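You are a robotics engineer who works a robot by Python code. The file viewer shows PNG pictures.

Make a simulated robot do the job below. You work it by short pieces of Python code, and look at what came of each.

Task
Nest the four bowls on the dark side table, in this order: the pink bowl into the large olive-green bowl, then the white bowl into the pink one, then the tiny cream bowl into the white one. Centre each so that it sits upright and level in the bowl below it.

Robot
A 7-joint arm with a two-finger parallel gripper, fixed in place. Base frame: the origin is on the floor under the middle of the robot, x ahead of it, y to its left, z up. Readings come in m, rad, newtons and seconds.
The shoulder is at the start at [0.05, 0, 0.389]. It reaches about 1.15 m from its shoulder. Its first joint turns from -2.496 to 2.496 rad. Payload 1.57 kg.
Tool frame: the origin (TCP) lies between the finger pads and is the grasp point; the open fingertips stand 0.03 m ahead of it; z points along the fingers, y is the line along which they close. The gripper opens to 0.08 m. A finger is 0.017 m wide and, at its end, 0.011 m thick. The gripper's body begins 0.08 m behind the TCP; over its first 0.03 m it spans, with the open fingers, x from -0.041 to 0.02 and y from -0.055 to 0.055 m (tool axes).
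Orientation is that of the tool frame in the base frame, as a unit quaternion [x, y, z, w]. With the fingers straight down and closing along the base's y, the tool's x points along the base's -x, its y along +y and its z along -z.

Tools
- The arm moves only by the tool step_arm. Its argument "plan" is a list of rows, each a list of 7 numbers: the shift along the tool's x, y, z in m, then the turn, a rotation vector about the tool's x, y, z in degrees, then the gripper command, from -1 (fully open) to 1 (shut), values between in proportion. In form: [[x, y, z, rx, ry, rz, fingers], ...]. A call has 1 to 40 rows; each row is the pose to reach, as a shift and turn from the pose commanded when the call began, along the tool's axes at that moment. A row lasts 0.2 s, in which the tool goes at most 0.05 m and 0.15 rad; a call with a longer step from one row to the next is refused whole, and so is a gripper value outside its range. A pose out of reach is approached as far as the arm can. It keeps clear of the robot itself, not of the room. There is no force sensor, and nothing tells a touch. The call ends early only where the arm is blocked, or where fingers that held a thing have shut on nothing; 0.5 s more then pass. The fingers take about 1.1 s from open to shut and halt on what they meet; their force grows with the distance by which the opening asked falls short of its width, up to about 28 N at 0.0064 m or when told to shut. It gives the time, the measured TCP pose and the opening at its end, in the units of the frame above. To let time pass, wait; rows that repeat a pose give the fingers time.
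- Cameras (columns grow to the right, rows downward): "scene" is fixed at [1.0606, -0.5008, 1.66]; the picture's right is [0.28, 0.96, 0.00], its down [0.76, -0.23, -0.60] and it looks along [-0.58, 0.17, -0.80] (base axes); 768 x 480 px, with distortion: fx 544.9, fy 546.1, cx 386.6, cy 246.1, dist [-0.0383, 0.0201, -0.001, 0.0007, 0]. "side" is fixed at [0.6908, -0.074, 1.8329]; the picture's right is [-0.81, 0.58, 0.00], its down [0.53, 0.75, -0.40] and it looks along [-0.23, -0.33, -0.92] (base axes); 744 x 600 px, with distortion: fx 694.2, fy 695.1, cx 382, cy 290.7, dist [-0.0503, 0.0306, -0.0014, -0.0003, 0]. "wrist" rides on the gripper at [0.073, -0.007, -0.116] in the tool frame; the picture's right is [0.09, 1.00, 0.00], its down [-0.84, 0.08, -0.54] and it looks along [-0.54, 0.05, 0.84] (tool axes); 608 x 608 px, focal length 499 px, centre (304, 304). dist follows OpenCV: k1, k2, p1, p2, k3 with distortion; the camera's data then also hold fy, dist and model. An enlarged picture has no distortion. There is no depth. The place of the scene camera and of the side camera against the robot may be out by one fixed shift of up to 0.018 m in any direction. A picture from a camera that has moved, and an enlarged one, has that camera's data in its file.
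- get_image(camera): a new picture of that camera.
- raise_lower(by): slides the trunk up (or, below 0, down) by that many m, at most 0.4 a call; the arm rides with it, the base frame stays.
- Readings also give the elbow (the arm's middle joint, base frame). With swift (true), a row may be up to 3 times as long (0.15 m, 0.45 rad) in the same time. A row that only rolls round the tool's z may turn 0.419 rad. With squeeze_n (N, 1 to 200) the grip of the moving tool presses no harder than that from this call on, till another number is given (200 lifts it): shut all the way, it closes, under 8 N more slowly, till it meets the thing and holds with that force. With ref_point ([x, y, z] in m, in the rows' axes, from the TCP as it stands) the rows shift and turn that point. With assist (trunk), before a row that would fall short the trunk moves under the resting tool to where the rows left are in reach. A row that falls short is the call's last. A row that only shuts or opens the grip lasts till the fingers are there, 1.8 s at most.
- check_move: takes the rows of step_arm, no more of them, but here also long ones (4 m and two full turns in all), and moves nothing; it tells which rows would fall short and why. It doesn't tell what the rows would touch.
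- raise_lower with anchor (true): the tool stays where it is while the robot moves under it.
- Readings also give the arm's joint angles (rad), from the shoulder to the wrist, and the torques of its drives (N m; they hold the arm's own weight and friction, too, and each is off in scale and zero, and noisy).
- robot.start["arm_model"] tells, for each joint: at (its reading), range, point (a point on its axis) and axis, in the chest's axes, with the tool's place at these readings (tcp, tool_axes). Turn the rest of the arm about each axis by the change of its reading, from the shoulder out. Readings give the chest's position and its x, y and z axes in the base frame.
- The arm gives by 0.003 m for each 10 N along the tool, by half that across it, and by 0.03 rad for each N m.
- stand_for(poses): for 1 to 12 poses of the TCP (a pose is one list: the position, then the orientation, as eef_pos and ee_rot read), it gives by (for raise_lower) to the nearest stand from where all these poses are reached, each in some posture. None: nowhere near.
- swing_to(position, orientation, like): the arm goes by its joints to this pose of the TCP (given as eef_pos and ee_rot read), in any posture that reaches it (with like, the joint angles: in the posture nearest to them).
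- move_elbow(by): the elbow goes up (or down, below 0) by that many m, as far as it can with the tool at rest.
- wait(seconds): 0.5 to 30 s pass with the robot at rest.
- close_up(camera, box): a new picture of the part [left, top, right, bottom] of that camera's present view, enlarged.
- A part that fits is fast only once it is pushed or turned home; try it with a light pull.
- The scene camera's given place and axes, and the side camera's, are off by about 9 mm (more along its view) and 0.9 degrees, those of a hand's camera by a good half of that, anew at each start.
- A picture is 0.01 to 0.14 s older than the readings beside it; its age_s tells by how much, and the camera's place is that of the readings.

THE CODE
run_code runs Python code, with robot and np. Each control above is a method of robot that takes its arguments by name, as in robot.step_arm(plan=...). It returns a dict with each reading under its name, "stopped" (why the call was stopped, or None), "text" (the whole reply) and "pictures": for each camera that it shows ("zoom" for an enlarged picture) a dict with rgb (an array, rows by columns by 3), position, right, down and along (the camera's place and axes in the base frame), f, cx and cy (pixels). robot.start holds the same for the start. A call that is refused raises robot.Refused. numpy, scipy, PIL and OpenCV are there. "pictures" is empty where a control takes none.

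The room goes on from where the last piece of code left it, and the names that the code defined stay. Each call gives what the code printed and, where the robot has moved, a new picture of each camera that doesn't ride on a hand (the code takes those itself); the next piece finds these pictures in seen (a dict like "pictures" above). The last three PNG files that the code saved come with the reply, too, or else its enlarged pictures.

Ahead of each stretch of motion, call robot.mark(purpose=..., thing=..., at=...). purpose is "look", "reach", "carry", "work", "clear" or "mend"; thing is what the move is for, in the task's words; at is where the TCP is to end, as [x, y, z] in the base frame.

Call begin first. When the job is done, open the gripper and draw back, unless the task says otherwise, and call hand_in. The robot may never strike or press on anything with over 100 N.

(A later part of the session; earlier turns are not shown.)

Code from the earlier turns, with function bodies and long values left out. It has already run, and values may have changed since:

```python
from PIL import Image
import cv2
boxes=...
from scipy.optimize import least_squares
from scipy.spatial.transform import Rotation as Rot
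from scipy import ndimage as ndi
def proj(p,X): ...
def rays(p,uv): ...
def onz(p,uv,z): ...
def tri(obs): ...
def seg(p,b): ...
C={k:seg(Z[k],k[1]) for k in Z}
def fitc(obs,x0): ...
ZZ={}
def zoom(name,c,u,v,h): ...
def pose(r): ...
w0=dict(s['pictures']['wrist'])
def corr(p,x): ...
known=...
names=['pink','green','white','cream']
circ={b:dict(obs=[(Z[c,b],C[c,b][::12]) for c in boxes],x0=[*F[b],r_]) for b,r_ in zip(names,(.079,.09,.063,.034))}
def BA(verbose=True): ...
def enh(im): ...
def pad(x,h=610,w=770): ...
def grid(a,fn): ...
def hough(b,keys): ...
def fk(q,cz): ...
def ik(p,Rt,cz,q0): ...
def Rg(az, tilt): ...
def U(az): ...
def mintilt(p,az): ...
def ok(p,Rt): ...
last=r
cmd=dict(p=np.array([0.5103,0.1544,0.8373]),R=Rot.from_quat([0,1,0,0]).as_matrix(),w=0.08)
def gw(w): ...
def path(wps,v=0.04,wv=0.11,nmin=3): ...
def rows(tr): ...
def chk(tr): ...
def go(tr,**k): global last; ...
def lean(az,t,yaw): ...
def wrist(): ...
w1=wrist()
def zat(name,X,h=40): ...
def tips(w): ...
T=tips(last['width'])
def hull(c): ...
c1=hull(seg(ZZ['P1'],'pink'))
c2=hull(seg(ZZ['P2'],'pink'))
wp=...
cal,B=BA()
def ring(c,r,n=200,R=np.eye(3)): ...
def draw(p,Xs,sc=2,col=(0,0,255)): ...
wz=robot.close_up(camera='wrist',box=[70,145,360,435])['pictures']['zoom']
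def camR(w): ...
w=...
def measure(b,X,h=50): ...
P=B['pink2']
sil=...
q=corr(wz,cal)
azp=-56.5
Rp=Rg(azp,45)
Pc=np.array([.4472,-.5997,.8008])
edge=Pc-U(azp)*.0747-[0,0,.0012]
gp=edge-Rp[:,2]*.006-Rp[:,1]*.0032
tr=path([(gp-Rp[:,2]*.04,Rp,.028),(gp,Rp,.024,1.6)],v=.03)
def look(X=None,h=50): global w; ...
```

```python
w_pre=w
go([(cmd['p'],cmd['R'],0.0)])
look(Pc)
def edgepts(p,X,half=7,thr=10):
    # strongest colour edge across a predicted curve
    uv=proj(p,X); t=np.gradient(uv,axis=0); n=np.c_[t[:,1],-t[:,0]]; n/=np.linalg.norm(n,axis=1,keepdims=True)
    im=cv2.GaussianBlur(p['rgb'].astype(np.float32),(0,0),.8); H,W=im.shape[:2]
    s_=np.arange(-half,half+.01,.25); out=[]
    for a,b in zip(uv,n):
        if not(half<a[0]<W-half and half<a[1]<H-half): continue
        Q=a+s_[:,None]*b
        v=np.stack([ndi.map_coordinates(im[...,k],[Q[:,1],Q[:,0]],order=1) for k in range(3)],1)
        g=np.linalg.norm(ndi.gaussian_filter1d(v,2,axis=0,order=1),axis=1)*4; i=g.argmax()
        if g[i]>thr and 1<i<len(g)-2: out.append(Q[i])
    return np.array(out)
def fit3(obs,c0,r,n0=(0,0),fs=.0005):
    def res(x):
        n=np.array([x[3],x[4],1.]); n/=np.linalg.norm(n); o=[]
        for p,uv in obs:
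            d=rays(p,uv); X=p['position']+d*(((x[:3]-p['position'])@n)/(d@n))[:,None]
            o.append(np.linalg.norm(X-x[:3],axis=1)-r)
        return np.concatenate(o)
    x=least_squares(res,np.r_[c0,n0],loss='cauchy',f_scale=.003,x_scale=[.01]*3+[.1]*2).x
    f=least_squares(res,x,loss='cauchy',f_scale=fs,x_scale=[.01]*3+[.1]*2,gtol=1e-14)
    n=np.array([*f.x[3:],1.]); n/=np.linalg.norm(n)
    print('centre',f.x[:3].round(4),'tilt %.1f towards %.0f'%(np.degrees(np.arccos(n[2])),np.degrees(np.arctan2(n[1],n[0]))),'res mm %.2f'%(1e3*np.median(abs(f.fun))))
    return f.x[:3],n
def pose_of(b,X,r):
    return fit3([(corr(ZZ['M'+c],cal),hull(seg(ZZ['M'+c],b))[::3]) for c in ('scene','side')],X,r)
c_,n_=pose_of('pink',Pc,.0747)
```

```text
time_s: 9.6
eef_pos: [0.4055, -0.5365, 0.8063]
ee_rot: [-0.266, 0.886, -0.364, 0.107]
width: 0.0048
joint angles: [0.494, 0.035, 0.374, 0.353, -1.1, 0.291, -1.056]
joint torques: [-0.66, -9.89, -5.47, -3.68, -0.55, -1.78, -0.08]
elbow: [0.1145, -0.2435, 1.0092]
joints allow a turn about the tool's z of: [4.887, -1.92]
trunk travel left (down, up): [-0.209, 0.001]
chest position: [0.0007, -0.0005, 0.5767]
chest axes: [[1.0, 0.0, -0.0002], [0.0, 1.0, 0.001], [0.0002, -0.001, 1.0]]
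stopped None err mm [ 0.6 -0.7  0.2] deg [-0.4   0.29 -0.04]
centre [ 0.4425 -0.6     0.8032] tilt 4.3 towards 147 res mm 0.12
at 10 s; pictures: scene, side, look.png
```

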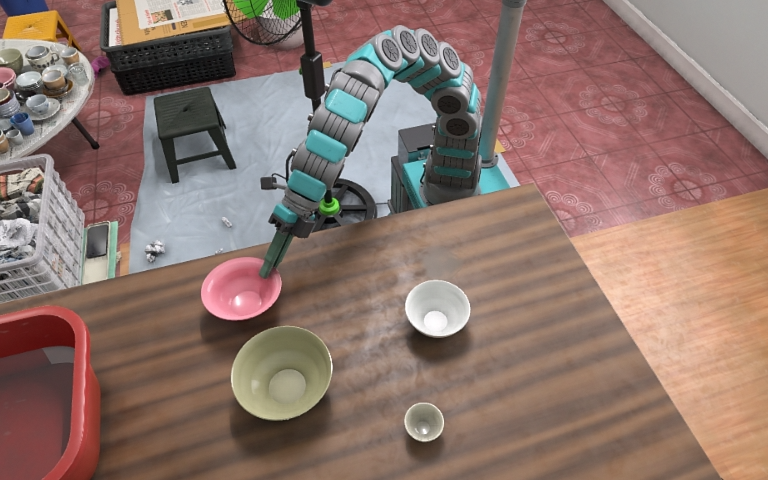

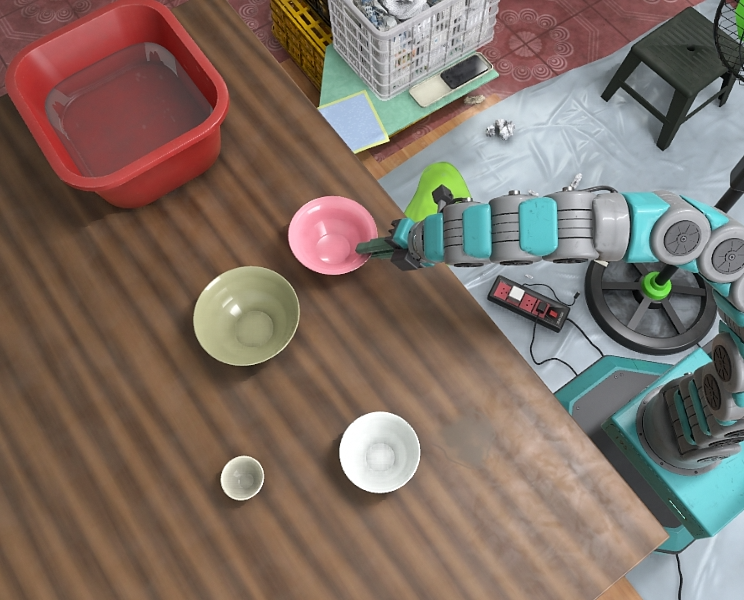

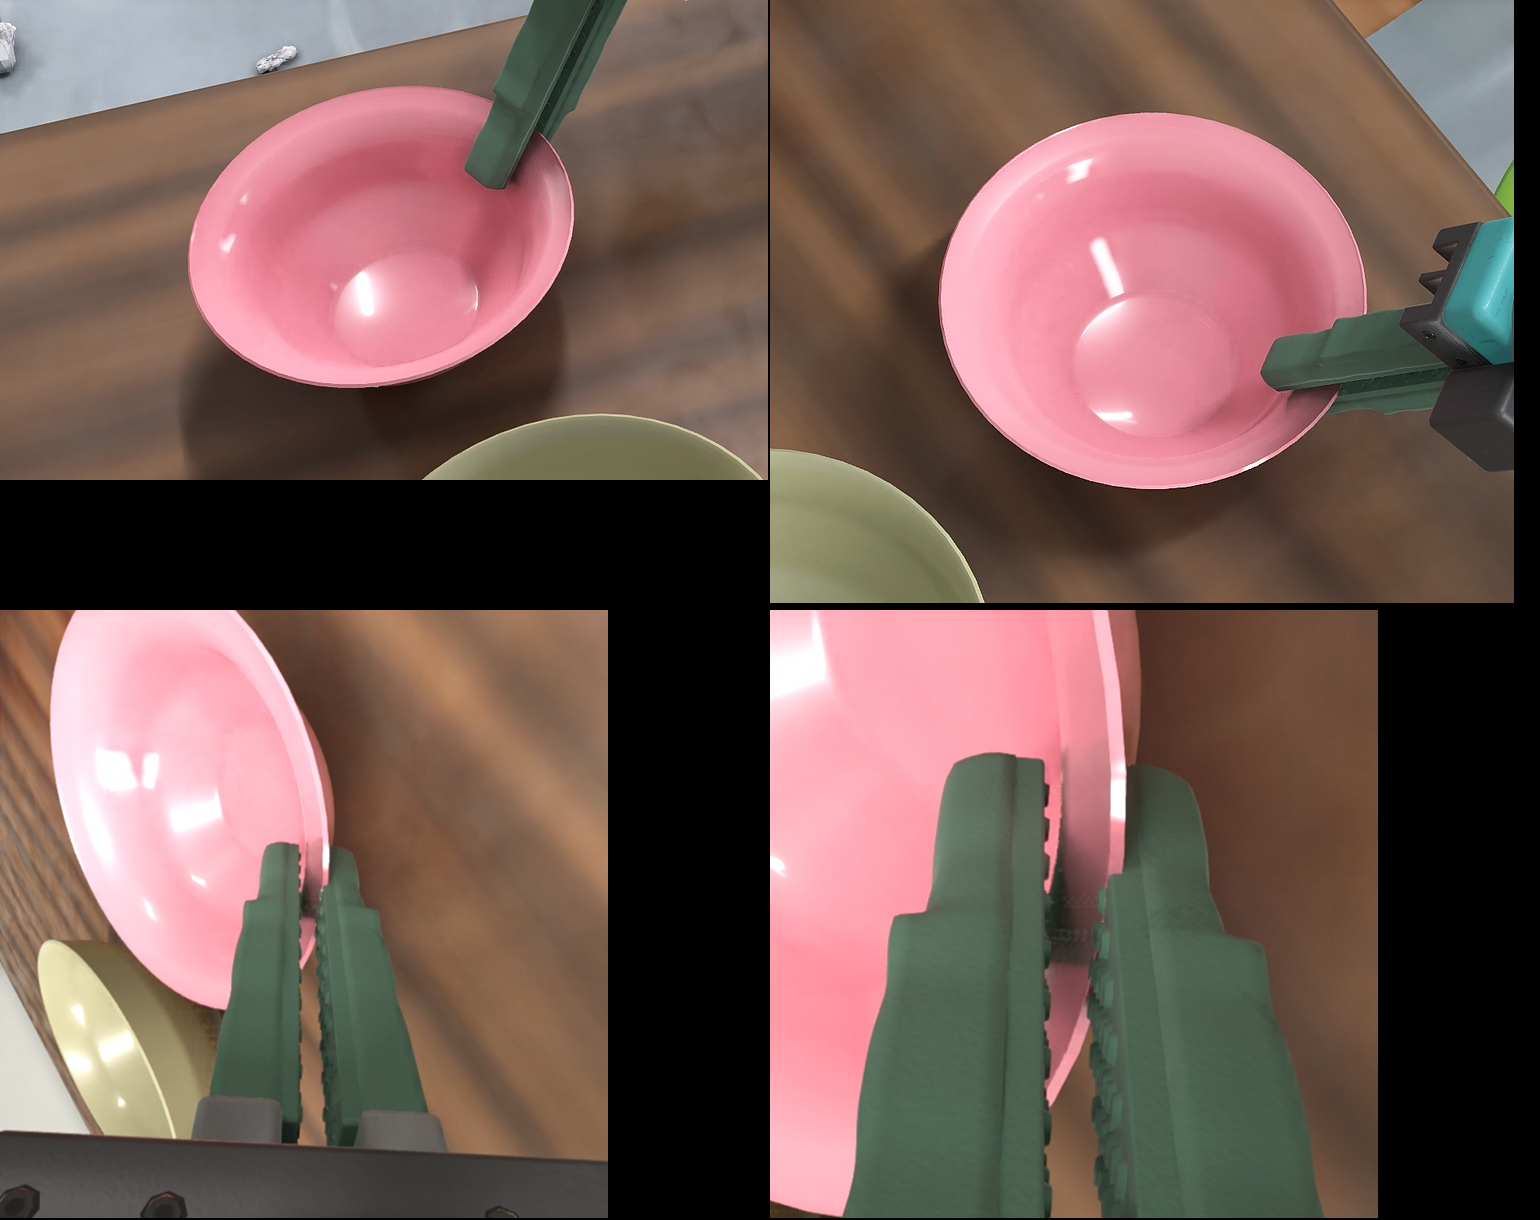

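```python
def rot_to(a,b):
    v=np.cross(a,b); s_=np.linalg.norm(v); return Rot.from_rotvec(v/max(s_,1e-12)*np.arctan2(s_,a@b)).as_matrix()
def hold(c,n): return cmd['R'].T@(c-cmd['p']),cmd['R'].T@n
def place(h,c,n,dyaw=0):
    R=Rot.from_euler('z',dyaw,degrees=True).as_matrix()@cmd['R']; R=rot_to(R@h[1],n)@R
    return c-R@h[0],R
K=np.array([0,0,1.]); G=B['green'][:3].copy(); ZT=0.7408
hp=hold(c_,n_)
p1,R1=place(hp,np.r_[Pc[:2],ZT+.06+.06],K,1)
p2,R2=place(hp,np.r_[.5*(Pc[:2]+G[:2]),ZT+.06+.098],K,7)
p3,R3=place(hp,np.r_[.08*Pc[:2]+.92*G[:2],ZT+.06+.085],K,12)
p4,R4=place(hp,np.r_[G[:2],ZT+.06+.05],K,13)
tr=path([(p1,R1,0),(p2,R2,0),(p3,R3,0),(p4,R4,0)],v=.022)
chk(tr)
if 'every row is in reach' in robot.check_move(plan=rows(tr))['text']:
    robot.mark(purpose='carry',thing='pink bowl',at=p4.tolist())
    go(tr); X=cmd['p']+cmd['R']@hp[0]; look(X-[0,0,.02],62); c_,n_=pose_of('pink',X,.0747); print(X)
```

```text
15 every row is in reach
time_s: 13.7
eef_pos: [0.5864, -0.5018, 0.8579]
ee_rot: [-0.377, 0.859, -0.325, 0.124]
width: 0.0047
joint angles: [0.016, 0.185, 0.365, 0.084, -0.681, 0.433, -1.609]
joint torques: [-0.19, -13.8, -8.54, -5.78, -0.16, -2.49, -0.04]
elbow: [0.303, -0.2194, 0.9946]
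joints allow a turn about the tool's z of: [4.887, -1.396]
trunk travel left (down, up): [-0.209, 0.001]
chest position: [-0.0005, -0.0007, 0.5765]
chest axes: [[1.0, 0.0, -0.0015], [0.0, 1.0, 0.0008], [0.0015, -0.0008, 1.0]]
stopped None err mm [ 0.5 -0.4 -0.7] deg [-0.43 -0.02 -0.18]
centre [ 0.6371 -0.5549  0.8497] tilt 0.4 towards -110 res mm 0.13
[ 0.63668818 -0.55539187  0.8508    ]
at 14 s; pictures: scene, side, look.png
```

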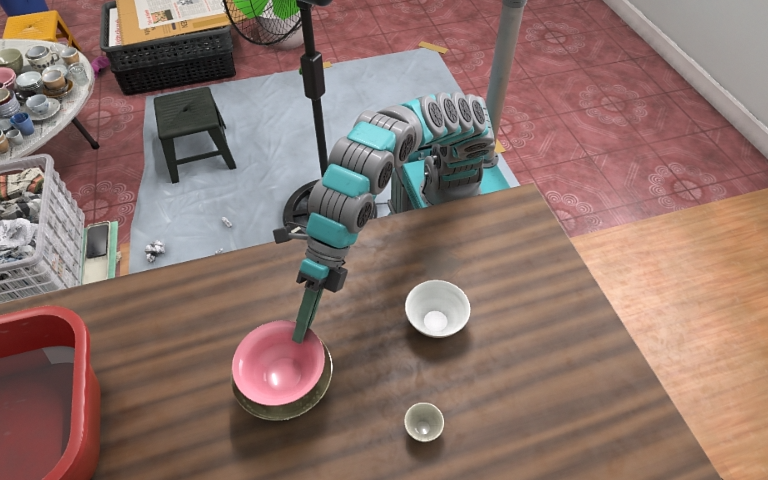

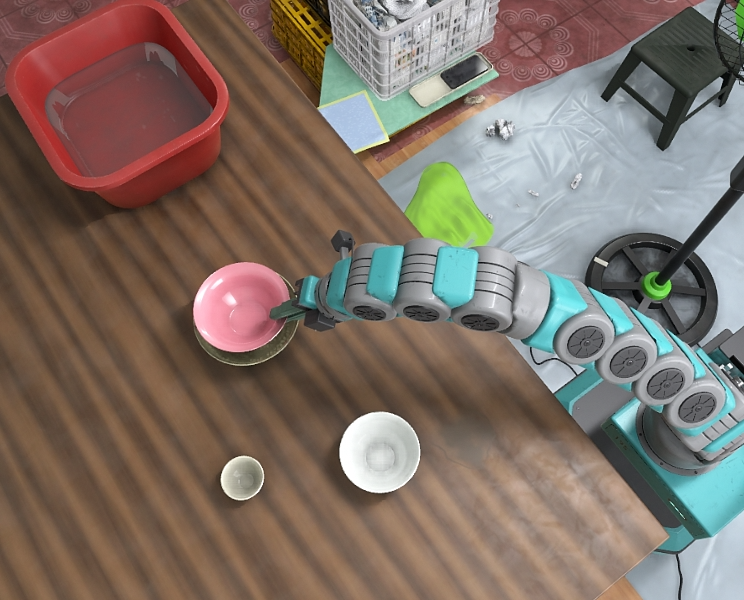

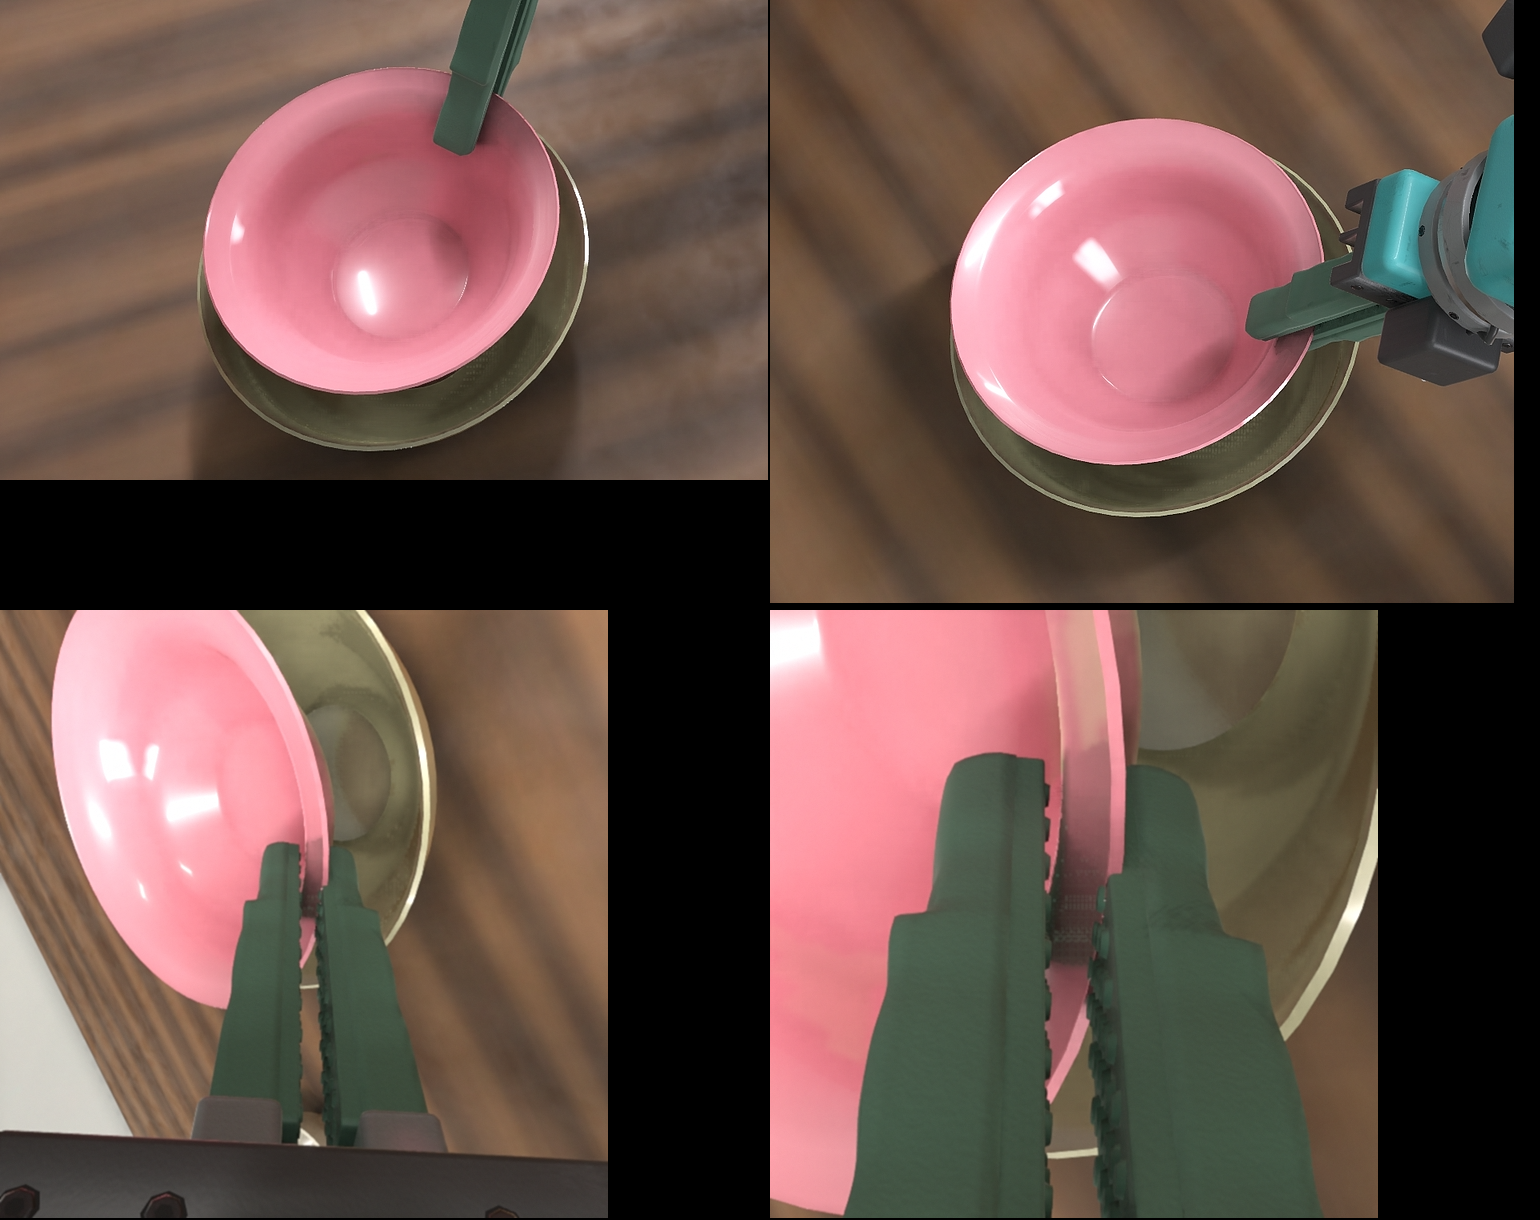

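```python
hp=hold(c_,n_)
def dens(pr,n=300):
    pr=np.array(pr,float); t=np.r_[0,np.cumsum(np.linalg.norm(np.diff(pr,axis=0),axis=1))]; u=np.linspace(0,t[-1],n)
    return np.c_[np.interp(u,t,pr[:,0]),np.interp(u,t,pr[:,1])]
prof={'green':[(0,7),(32,7),(46,17),(58,28),(67,39),(74,50),(79,62),(83,72.5),(85,72),(85,69.5),(77,48),(60,25),(35,4),(33,0),(0,0)],
'pink':[(0,7),(29,7),(47,24),(51,34),(55,46),(59,51),(66,58),(74,61.3),(74.7,58.7),(68,55),(62,49),(59,44),(55.7,36),(52.5,28),(50,24),(39,12),(33,4),(30,0),(0,0)]}
HR={'pink':60,'green':71.2}
def sdist(b,base,X,Rb=np.eye(3)):
    Y=(X-base)@Rb*1e3; r=np.hypot(Y[:,0],Y[:,1]); pr=np.array(prof[b],np.float32); poly=np.vstack([pr,(pr*[-1,1])[::-1]]).astype(np.float32)
    pl=np.array([(-5,pr[0,1])]+list(map(tuple,pr[1:-1]))+[(-5,pr[-1,1])],np.float32)
    return np.array([-cv2.pointPolygonTest(pl,(float(a),float(z)),True) for a,z in zip(r,Y[:,2])])
def surf(b,c,n,sel):
    Rb=rot_to(K,n); return np.vstack([ring(c+n*(z-HR[b])/1e3,r/1e3,49,Rb) for r,z in sel])
def finger(p,R,w,side=1):
    o=[]
    for z in np.arange(29,-40,-1.):
        th=10.5 if z>-5 else 14
        if z>26: th=9
        for x in (-8.5,0,8.5):
            for t in (0,th): o.append(p+R@np.array([x/1e3,side*(w/2+t/1e3),z/1e3]))
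    return np.array(o)
Gb=np.r_[G[:2],ZT]
azg=np.degrees(np.arctan2(*(c_-cmd['p'])[1::-1])); print(azg,hp)
ug=U(azg)
for t in (0,2,3,4,5,6):
    n=K*np.cos(np.radians(t))+ug*np.sin(np.radians(t))
    for off in (0,1.5):
        for h0 in np.arange(0,20,.5):
            c=Gb+ug*off/1e3+K*(7+h0)/1e3+n*.06; p,R=place(hp,c,n)
            d=(sdist('green',Gb,finger(p,R,.0047)).min(),sdist('green',Gb,surf('pink',c,n,[(74.7,58.7)])).min(),sdist('green',Gb,surf('pink',c,n,[(30,0)])).min())
            if min(d)>0.3: print(t,off,h0,np.round(d,1)); break
Image.fromarray(draw(w,[ring(G,.085),ring(Gb+K*.007,.032)])).save('w.png')
grid([draw(ZZ['M'+c],[ring(G,.085)],1) for c in ('scene','side')],'a.png')
```

```text
-46.3279457472588 (array([ 0.00345814, -0.04978889,  0.05544297]), array([ 0.03638385, -0.65889769, -0.75135215]))
0 0 7.5 [0.3 8.  7.3]
0 1.5 6.0 [0.4 6.1 5.2]
2 0 2.5 [0.5 3.4 1.5]
2 1.5 1.5 [1.  1.7 0.5]
3 0 2.0 [1.9 1.9 0.4]
3 1.5 2.0 [3.  0.5 0.4]
4 0 2.5 [3.9 0.7 0.4]
4 1.5 5.5 [6.9 0.3 3.1]
5 0 5.5 [7.4 0.4 2.9]
5 1.5 9.5 [11.   0.4  6. ]
6 0 9.5 [11.4  0.5  6.4]
6 1.5 13.0 [14.6  0.3  8.4]
at 14 s; pictures: w.png, a.png
```

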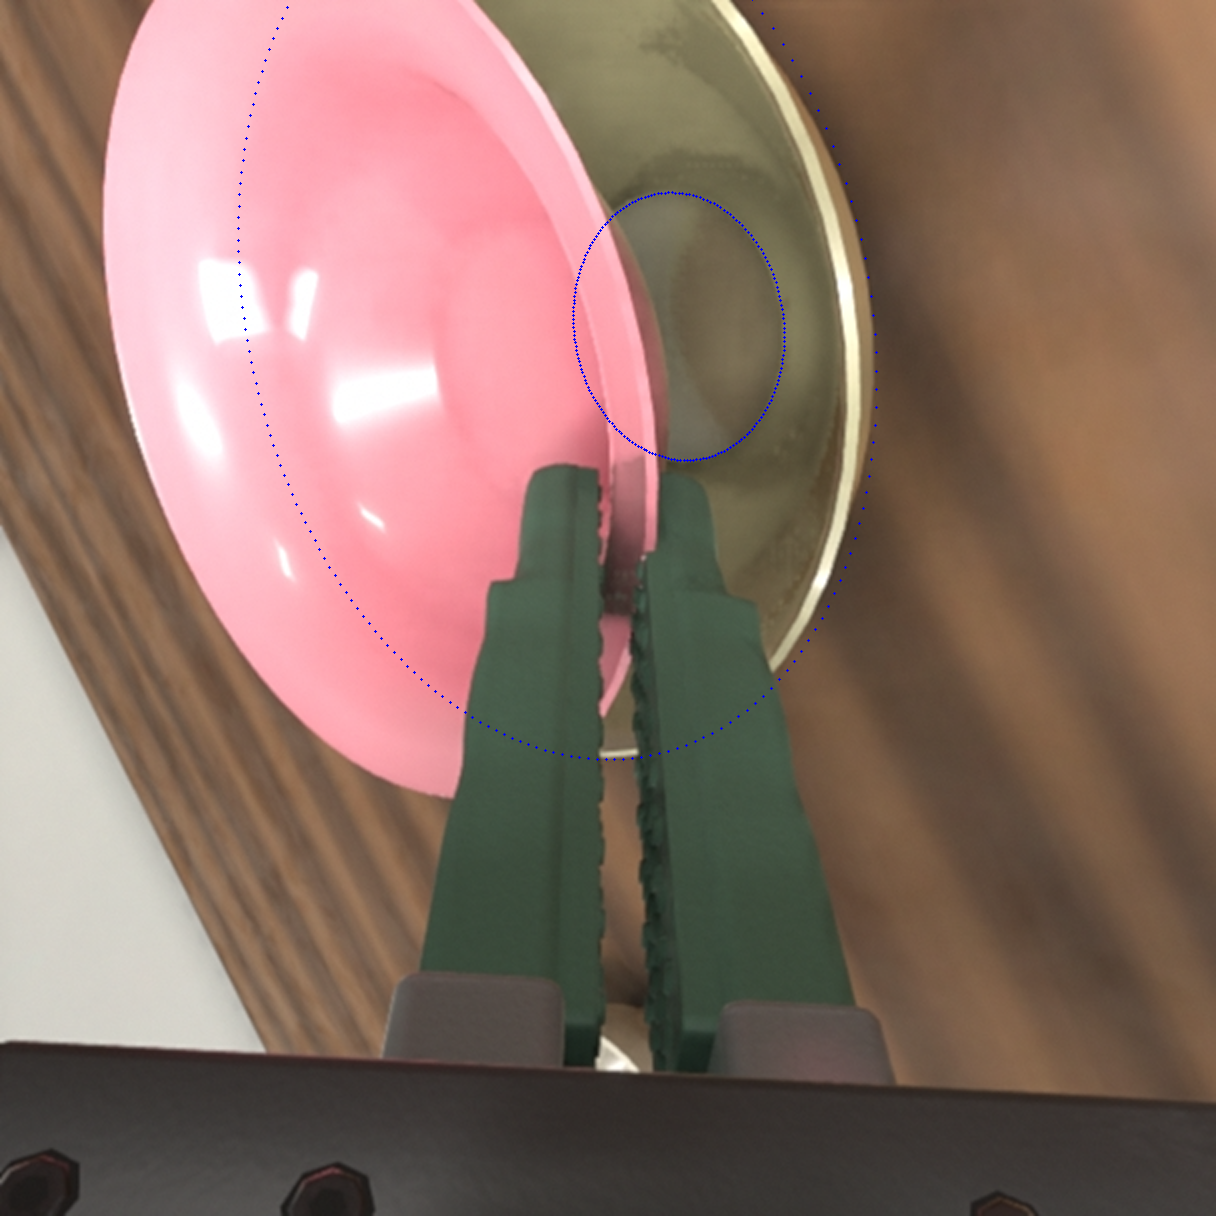

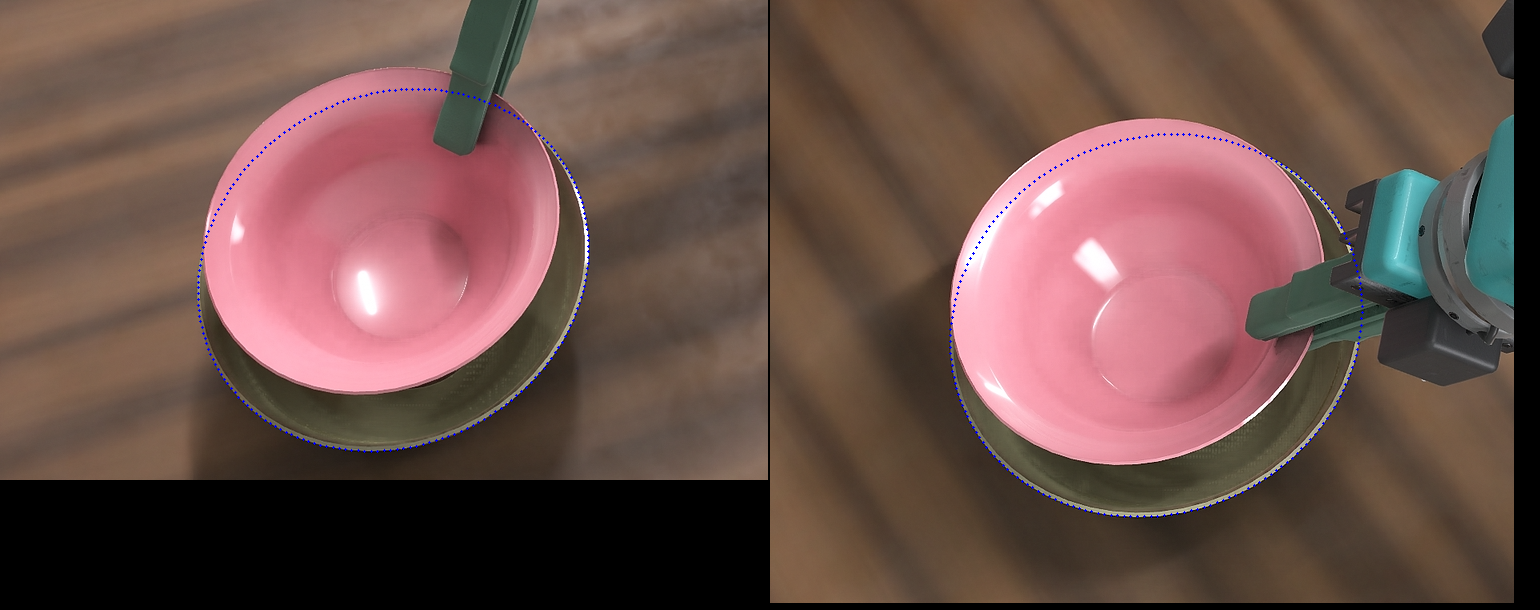

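```python
def tiltn(t,u): return K*np.cos(np.radians(t))+u*np.sin(np.radians(t))
ug=U(-44); n=tiltn(3.5,ug); c=Gb+K*(7+2.5)/1e3+n*.06
p,R=place(hp,c,n)
tr=path([(p,R,0)],v=.009); chk(tr)
robot.mark(purpose='carry',thing='pink bowl',at=p.tolist())
go(tr); look(G,58); c_,n_=pose_of('pink',c,.0747); print(c)
def rimfit(c,r,n=K,half=5):
    obs=[]
    for k in ('scene','side'):
        q=corr(ZZ['M'+k],cal); obs.append((q,edgepts(q,ring(c,r+.001,200,rot_to(K,n)),half)))
    return fit3(obs,c,r)
g_,gn=rimfit(G,.085,half=4)
```

```text
6 every row is in reach
time_s: 15.3
eef_pos: [0.5889, -0.5056, 0.8237]
ee_rot: [-0.38, 0.867, -0.303, 0.112]
width: 0.0047
joint angles: [0.024, 0.197, 0.374, 0.089, -0.665, 0.433, -1.613]
joint torques: [0.56, -12.96, -5.53, 0.9, -0.15, -0.64, 0.02]
elbow: [0.3064, -0.2245, 0.9799]
joints allow a turn about the tool's z of: [4.887, -1.396]
trunk travel left (down, up): [-0.209, 0.001]
chest position: [-0.0006, -0.0007, 0.5766]
chest axes: [[1.0, 0.0001, -0.0014], [-0.0001, 1.0, 0.0006], [0.0014, -0.0006, 1.0]]
stopped None err mm [ 0.2 -0.8  0.3] deg [-0.11  0.05  0.04]
centre [ 0.6383 -0.5575  0.8122] tilt 2.8 towards -51 res mm 0.16
[ 0.63932306 -0.55793634  0.81018809]
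centre [ 0.6363 -0.5554  0.8119] tilt 0.6 towards 88 res mm 0.11
at 15 s; pictures: scene, side, look.png
```

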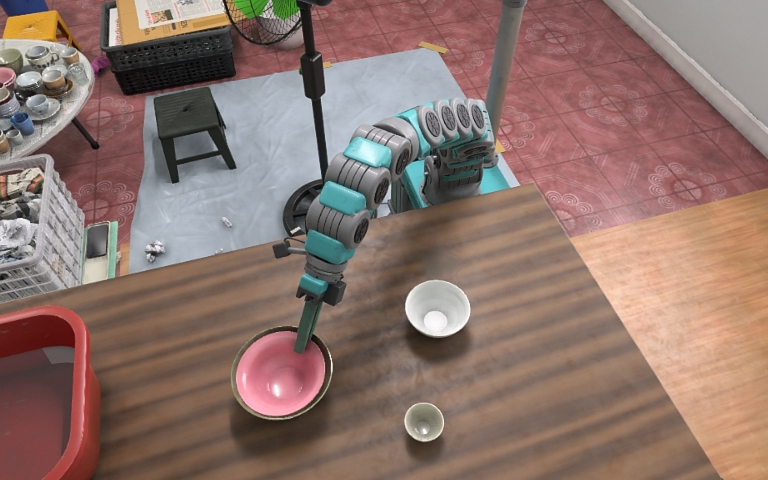

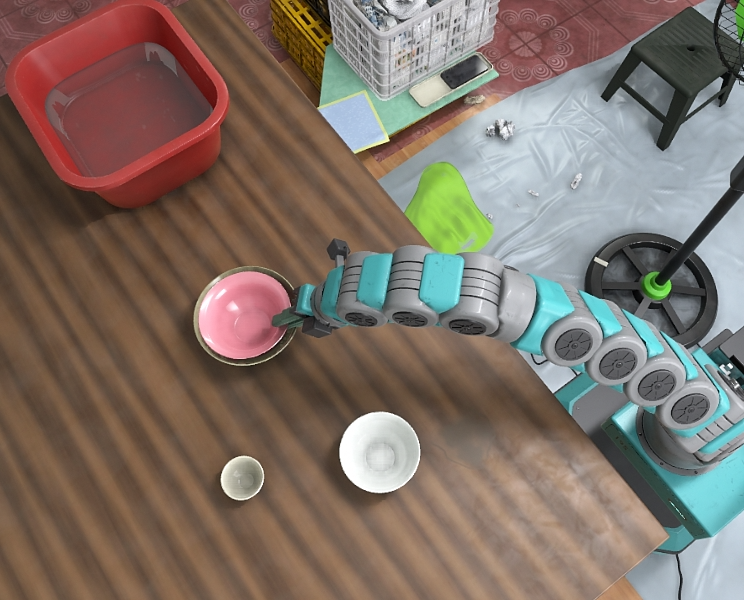

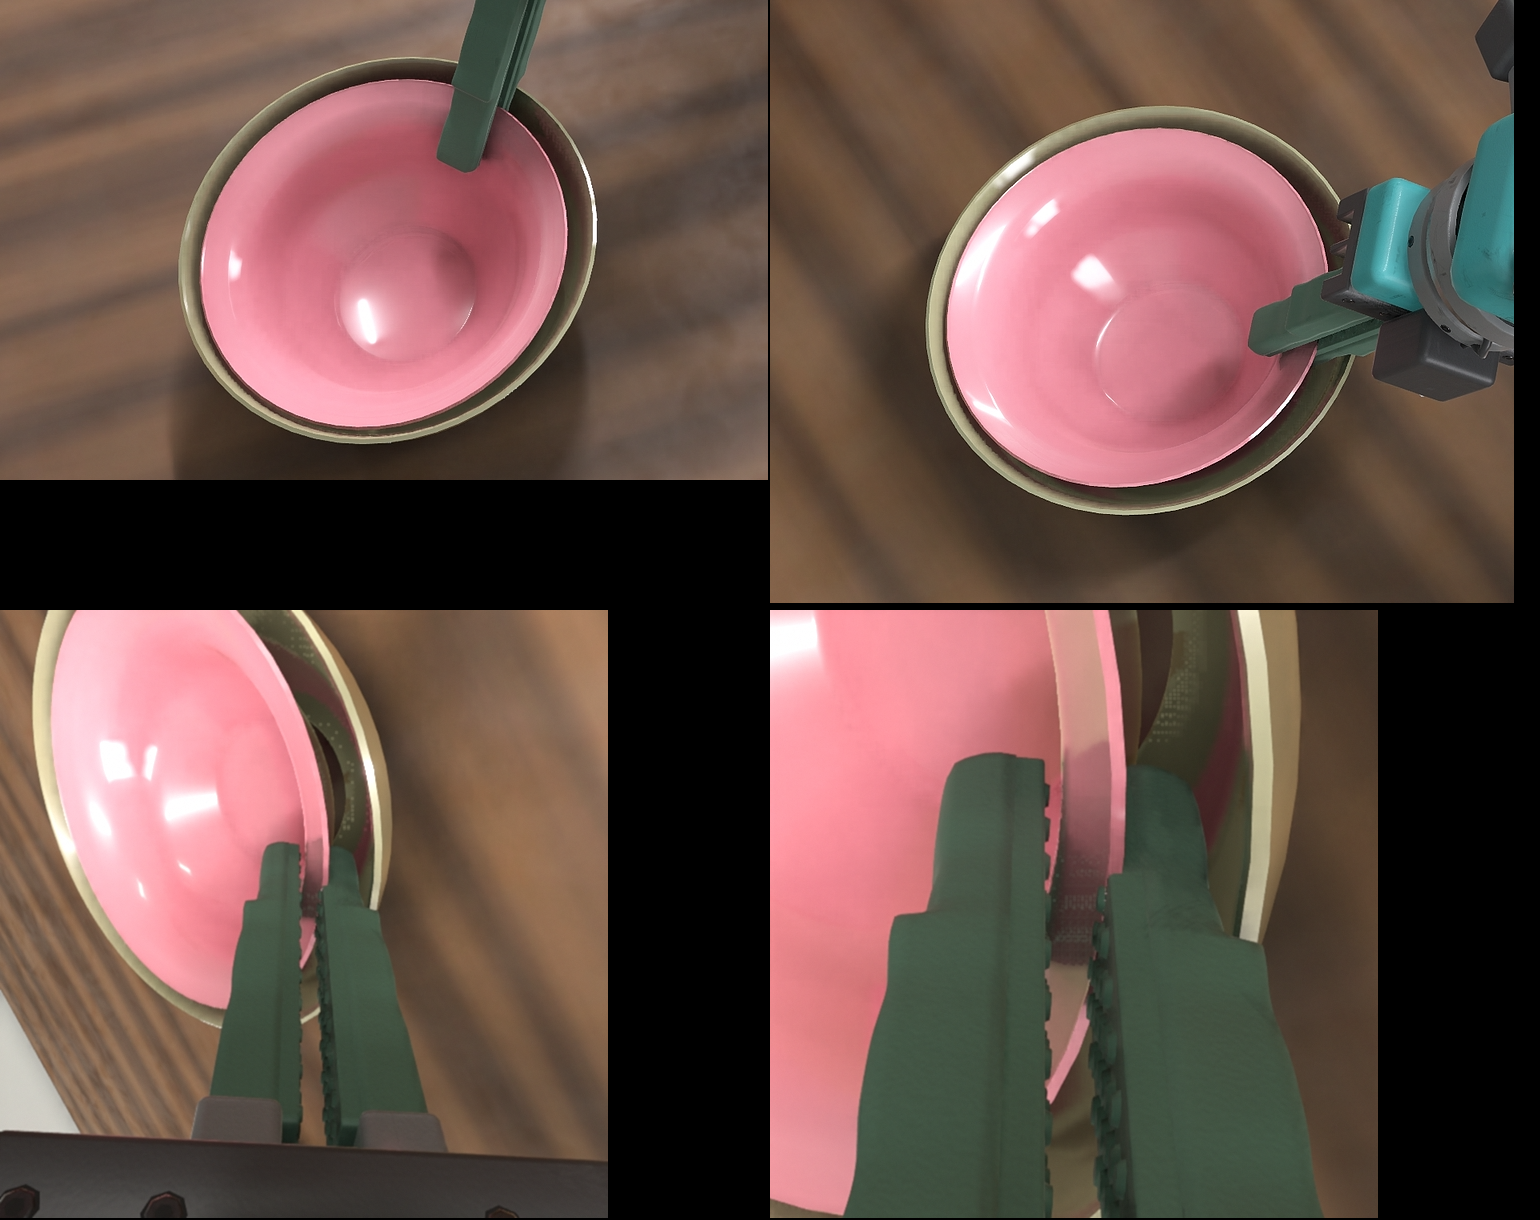

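```python
p0,R_=cmd['p'].copy(),cmd['R'].copy(); y_,z_=R_[:,1],R_[:,2]
pe=p0-y_*.0037-z_*.045
robot.mark(purpose='clear',thing='pink bowl',at=pe.tolist())
go([(p0-y_*.001,R_,.014),(p0-y_*.003,R_,.014),(p0-y_*.0037,R_,.014)])
look(G,58); pose_of('pink',c,.0747)
if last['width']>.011:
    go(path([(pe,R_,.014)],v=.011))
    look(G,58); pk,pn=pose_of('pink',c,.0747); g_,gn=rimfit(G,.085,half=4)
```

```text
time_s: 16.4
eef_pos: [0.5897, -0.5073, 0.827]
ee_rot: [-0.381, 0.867, -0.302, 0.112]
width: 0.0138
joint angles: [0.026, 0.208, 0.37, 0.075, -0.637, 0.442, -1.635]
joint torques: [0.64, -8.86, -4.63, -0.27, -0.13, 0.75, -0.06]
elbow: [0.3148, -0.2274, 0.9773]
joints allow a turn about the tool's z of: [4.887, -1.396]
trunk travel left (down, up): [-0.209, 0.001]
chest position: [-0.0006, -0.0006, 0.5765]
chest axes: [[1.0, 0.0, -0.0015], [0.0, 1.0, 0.0005], [0.0015, -0.0005, 1.0]]
stopped None err mm [-1.2 -0.6  1.3] deg [-0.22 -0.03 -0.05]
centre [ 0.6378 -0.557   0.812 ] tilt 2.7 towards -69 res mm 0.16
time_s: 18.2
eef_pos: [0.5729, -0.4895, 0.8602]
ee_rot: [-0.38, 0.867, -0.302, 0.112]
width: 0.014
joint angles: [0.033, 0.175, 0.347, 0.094, -0.691, 0.456, -1.588]
joint torques: [-0.31, -10.45, -6.63, -2.55, -0.03, -0.68, -0.12]
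elbow: [0.2928, -0.2129, 1.0046]
joints allow a turn about the tool's z of: [4.887, -1.396]
trunk travel left (down, up): [-0.209, 0.001]
chest position: [-0.0007, -0.0006, 0.5765]
chest axes: [[1.0, 0.0, -0.0013], [0.0, 1.0, 0.0006], [0.0013, -0.0006, 1.0]]
stopped None err mm [ 1.2 -2.6 -1. ] deg [-0.21  0.01  0.05]
centre [ 0.6333 -0.5537  0.8044] tilt 0.8 towards -131 res mm 0.28
centre [ 0.6345 -0.5537  0.8125] tilt 1.0 towards -2 res mm 0.26
at 18 s; pictures: scene, side, look.png
```

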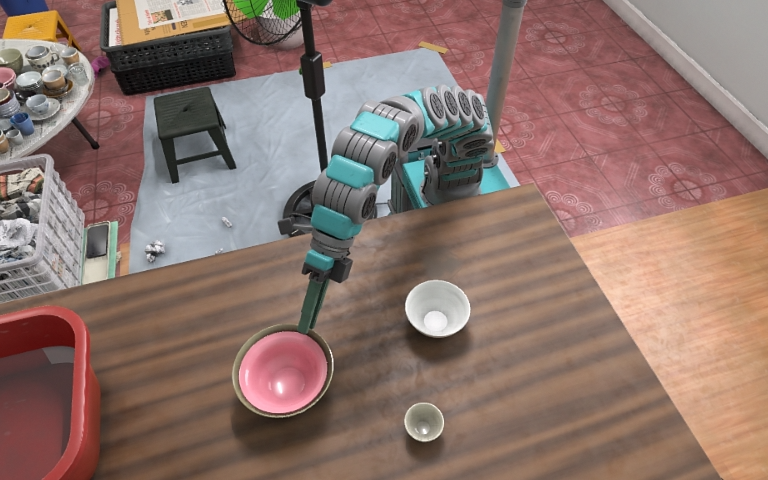

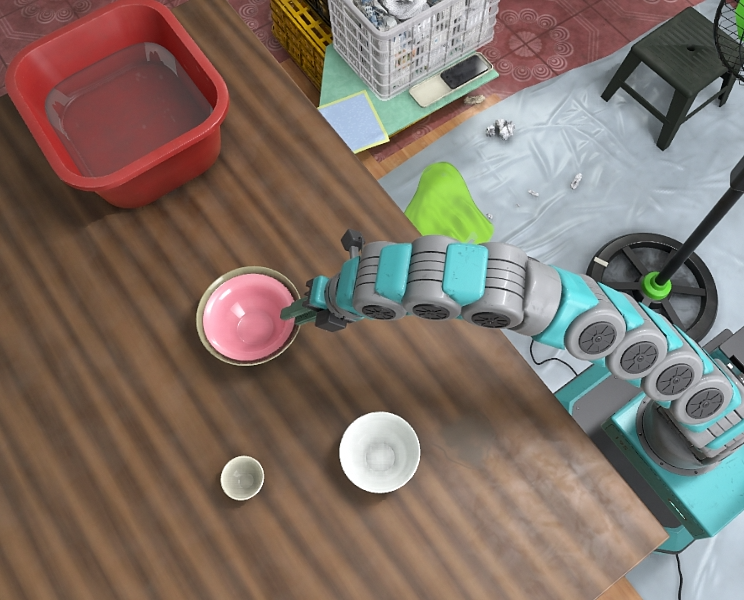

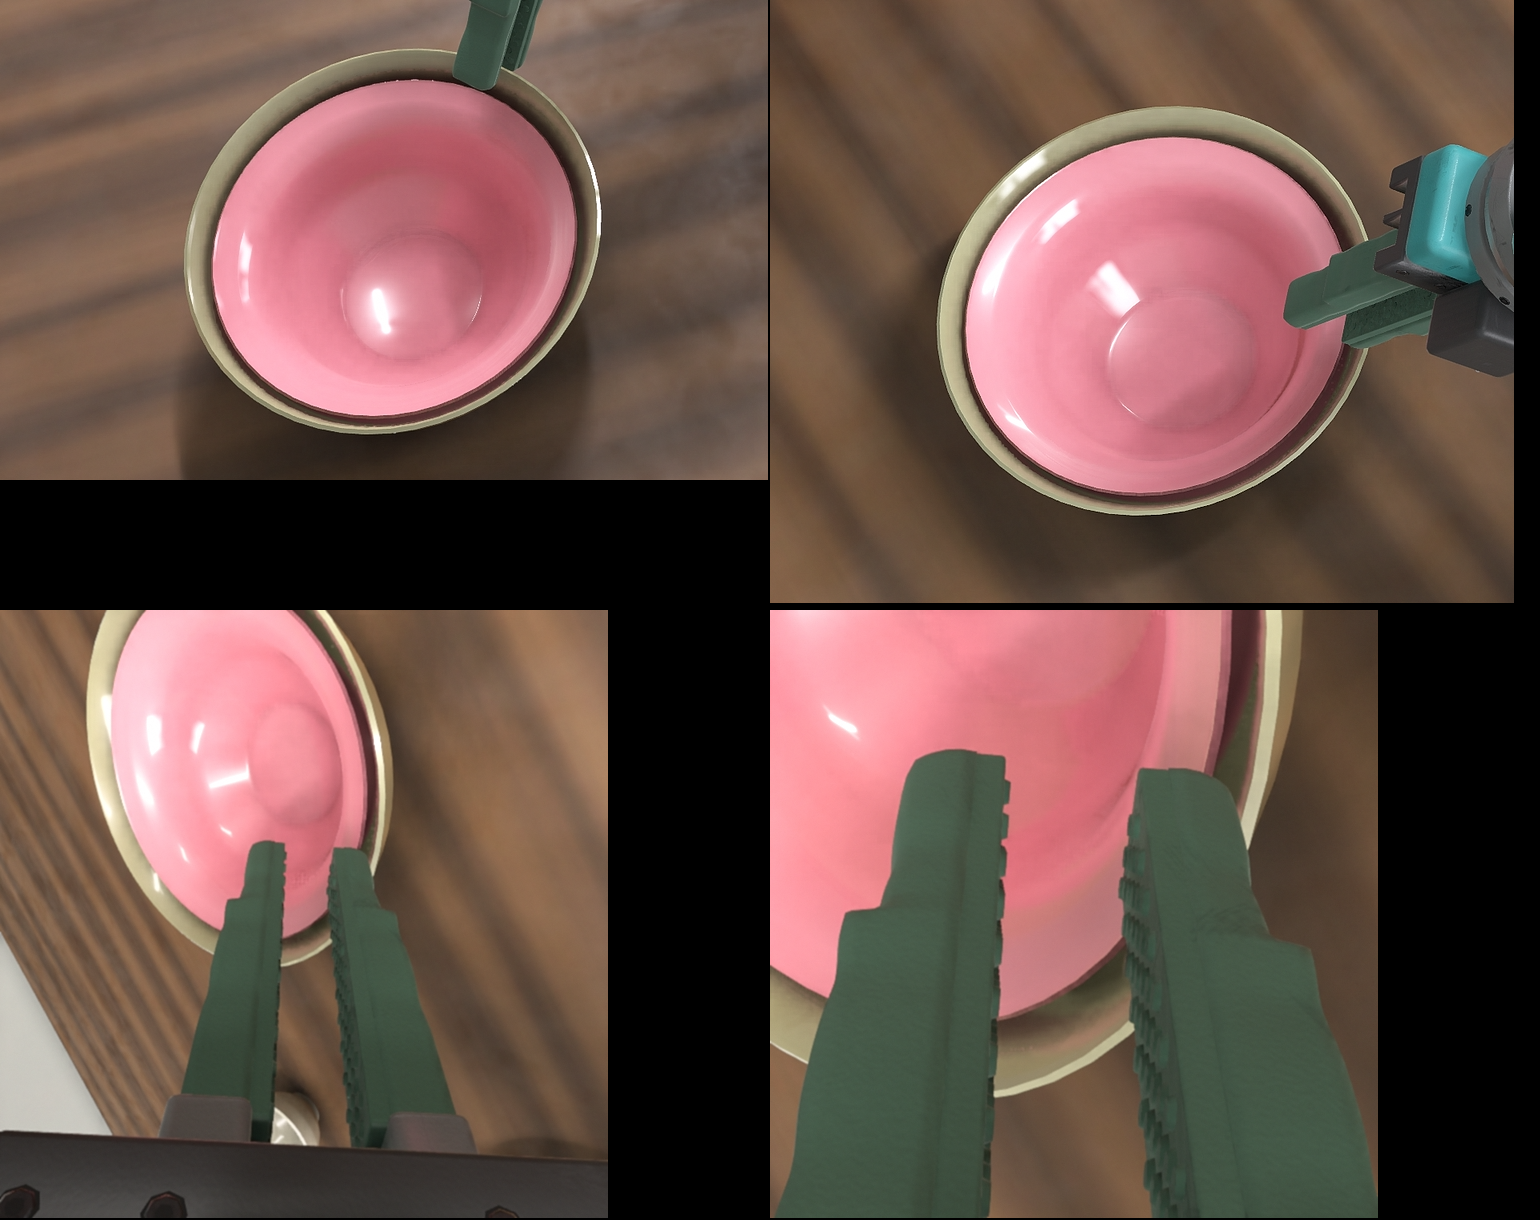

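```python
g_,gn=rimfit(np.r_[pk[:2],.812],.085,half=3); pk2,pn2=rimfit(pk,.0747,half=3)
zoom('w1','scene',437,322,22); 
im=ZZ['w1']['rgb']; Image.fromarray(cv2.resize((255*(im/255.)**.6).astype(np.uint8),None,fx=2,fy=2,interpolation=cv2.INTER_CUBIC)).save('a.png')
print(measure('white',B['white'][:3])); 
Cm=np.array([.073,-.007,-.116])
def toolfromcam(w):
    M=.5*(w0['R'].T@camR(w0)+w1['R'].T@camR(w1)); R=Rot.from_matrix(camR(w)@M.T).as_matrix()
    return w['position']-R@np.array([.0729,-.0068,-.1152]),R
print((toolfromcam(w)[0]-cmd['p'])*1e3,Rot.from_matrix(cmd['R'].T@toolfromcam(w)[1]).as_rotvec(degrees=True))
```

```text
centre [ 0.6329 -0.5528  0.8121] tilt 0.7 towards 60 res mm 0.12
centre [ 0.6336 -0.5535  0.8047] tilt 0.6 towards 49 res mm 0.19
(array([ 0.58616919, -0.25815775,  0.7970181 ,  0.06019853]), np.float64(0.00010821710520905053))
[-0.11891668 -1.62495866 -1.19039579] [-0.20414587  0.10530426 -0.16122288]
at 18 s; pictures: a.png
```

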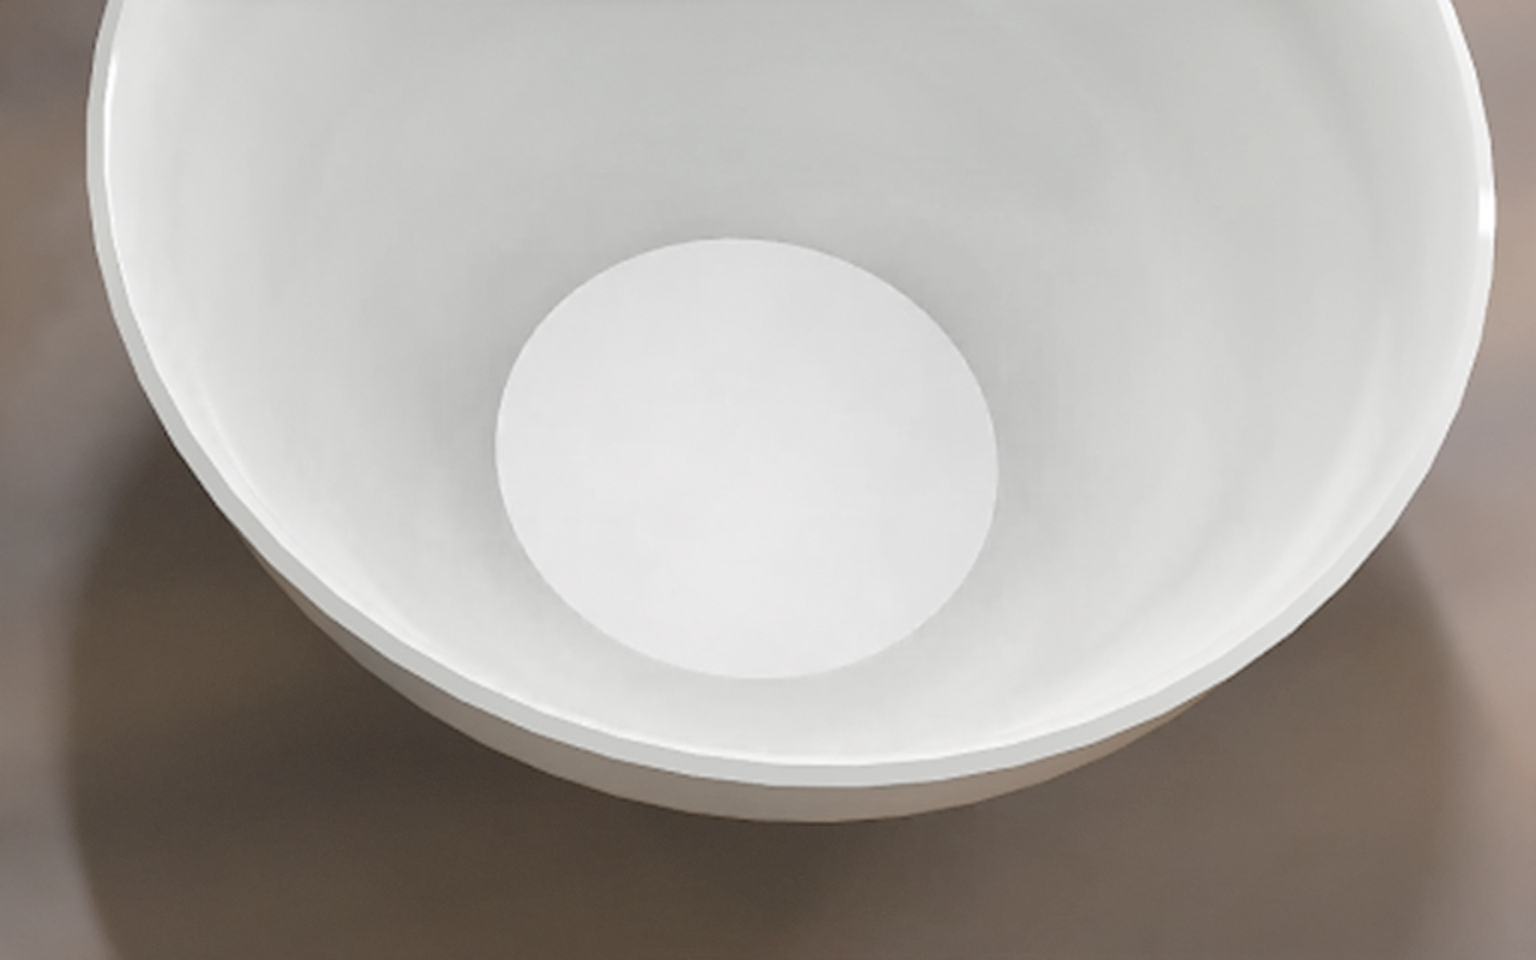

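```python
Wc=B['white'][:3].copy()
sil=np.array([(232,525),(270,575),(310,620),(350,660),(400,698),(450,728),(500,753),(600,790),(700,812),(810,822),(900,816),(1000,795),(1080,767),(1150,732),(1210,692)])/2
q=corr(ZZ['w1'],cal)
for z in range(20,58,3):
    Xs=onz(q,sil,ZT+z/1e3); rr=np.linalg.norm(Xs[:,:2]-Wc[:2],axis=1)*1e3; print(z,rr[:10].min().round(1),rr[9:].min().round(1))
G2=np.array([.6333,-.5532,0]); azG=np.degrees(np.arctan2(G2[1],G2[0]-.05)); print(azG)
def Rgb(az,al,be): return Rg(az,al)@Rot.from_euler('y',be,degrees=True).as_matrix()
def grip(c,r,az,al,be,L):
    R=Rgb(az,al,be); e=c-U(az)*r; zw=Rg(az,al)[:,2]
    mid=e+zw*L/2   # middle of the pinched patch
    return mid+R[:,2]*(L/2/np.cos(np.radians(be))-.029),R
def leanaz(al,be):
    z=Rgb(0,al,be)[:,2]; return np.degrees(np.arctan2(z[1],z[0]))
for be in (0,15,20,25,30,35,40):
    out=[]
    for f in (.6,.8):
        az=azG-f*leanaz(17,be); m=None
        for dz in (-.01,0,.01,.02,.04,.06,.08):
            p,R=grip(np.r_[G2[:2],ZT+.067+dz],.0588,az,17,be,.011)
            if ok(p,R) is None: break
            m=dz
        out.append((round(az),m))
    print(be,round(leanaz(17,be)),out)
```

```text
20 43.7 44.1
23 45.3 45.7
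26 46.9 47.3
29 48.6 48.8
32 50.2 50.4
35 51.8 52.0
38 53.5 53.6
41 54.8 55.0
44 55.8 56.0
47 56.8 57.1
50 57.8 58.2
53 58.9 59.3
56 60.0 60.4
-43.48288614652485
0 0 [(-43, None), (-43, None)]
15 -43 [(-18, None), (-9, None)]
20 -51 [(-13, -0.01), (-3, -0.01)]
25 -58 [(-9, 0.02), (3, 0.02)]
30 -63 [(-6, 0.04), (7, 0.04)]
35 -67 [(-3, 0.06), (10, 0.08)]
40 -71 [(-1, 0.08), (13, 0.08)]
at 18 s; pictures: scene, side
```

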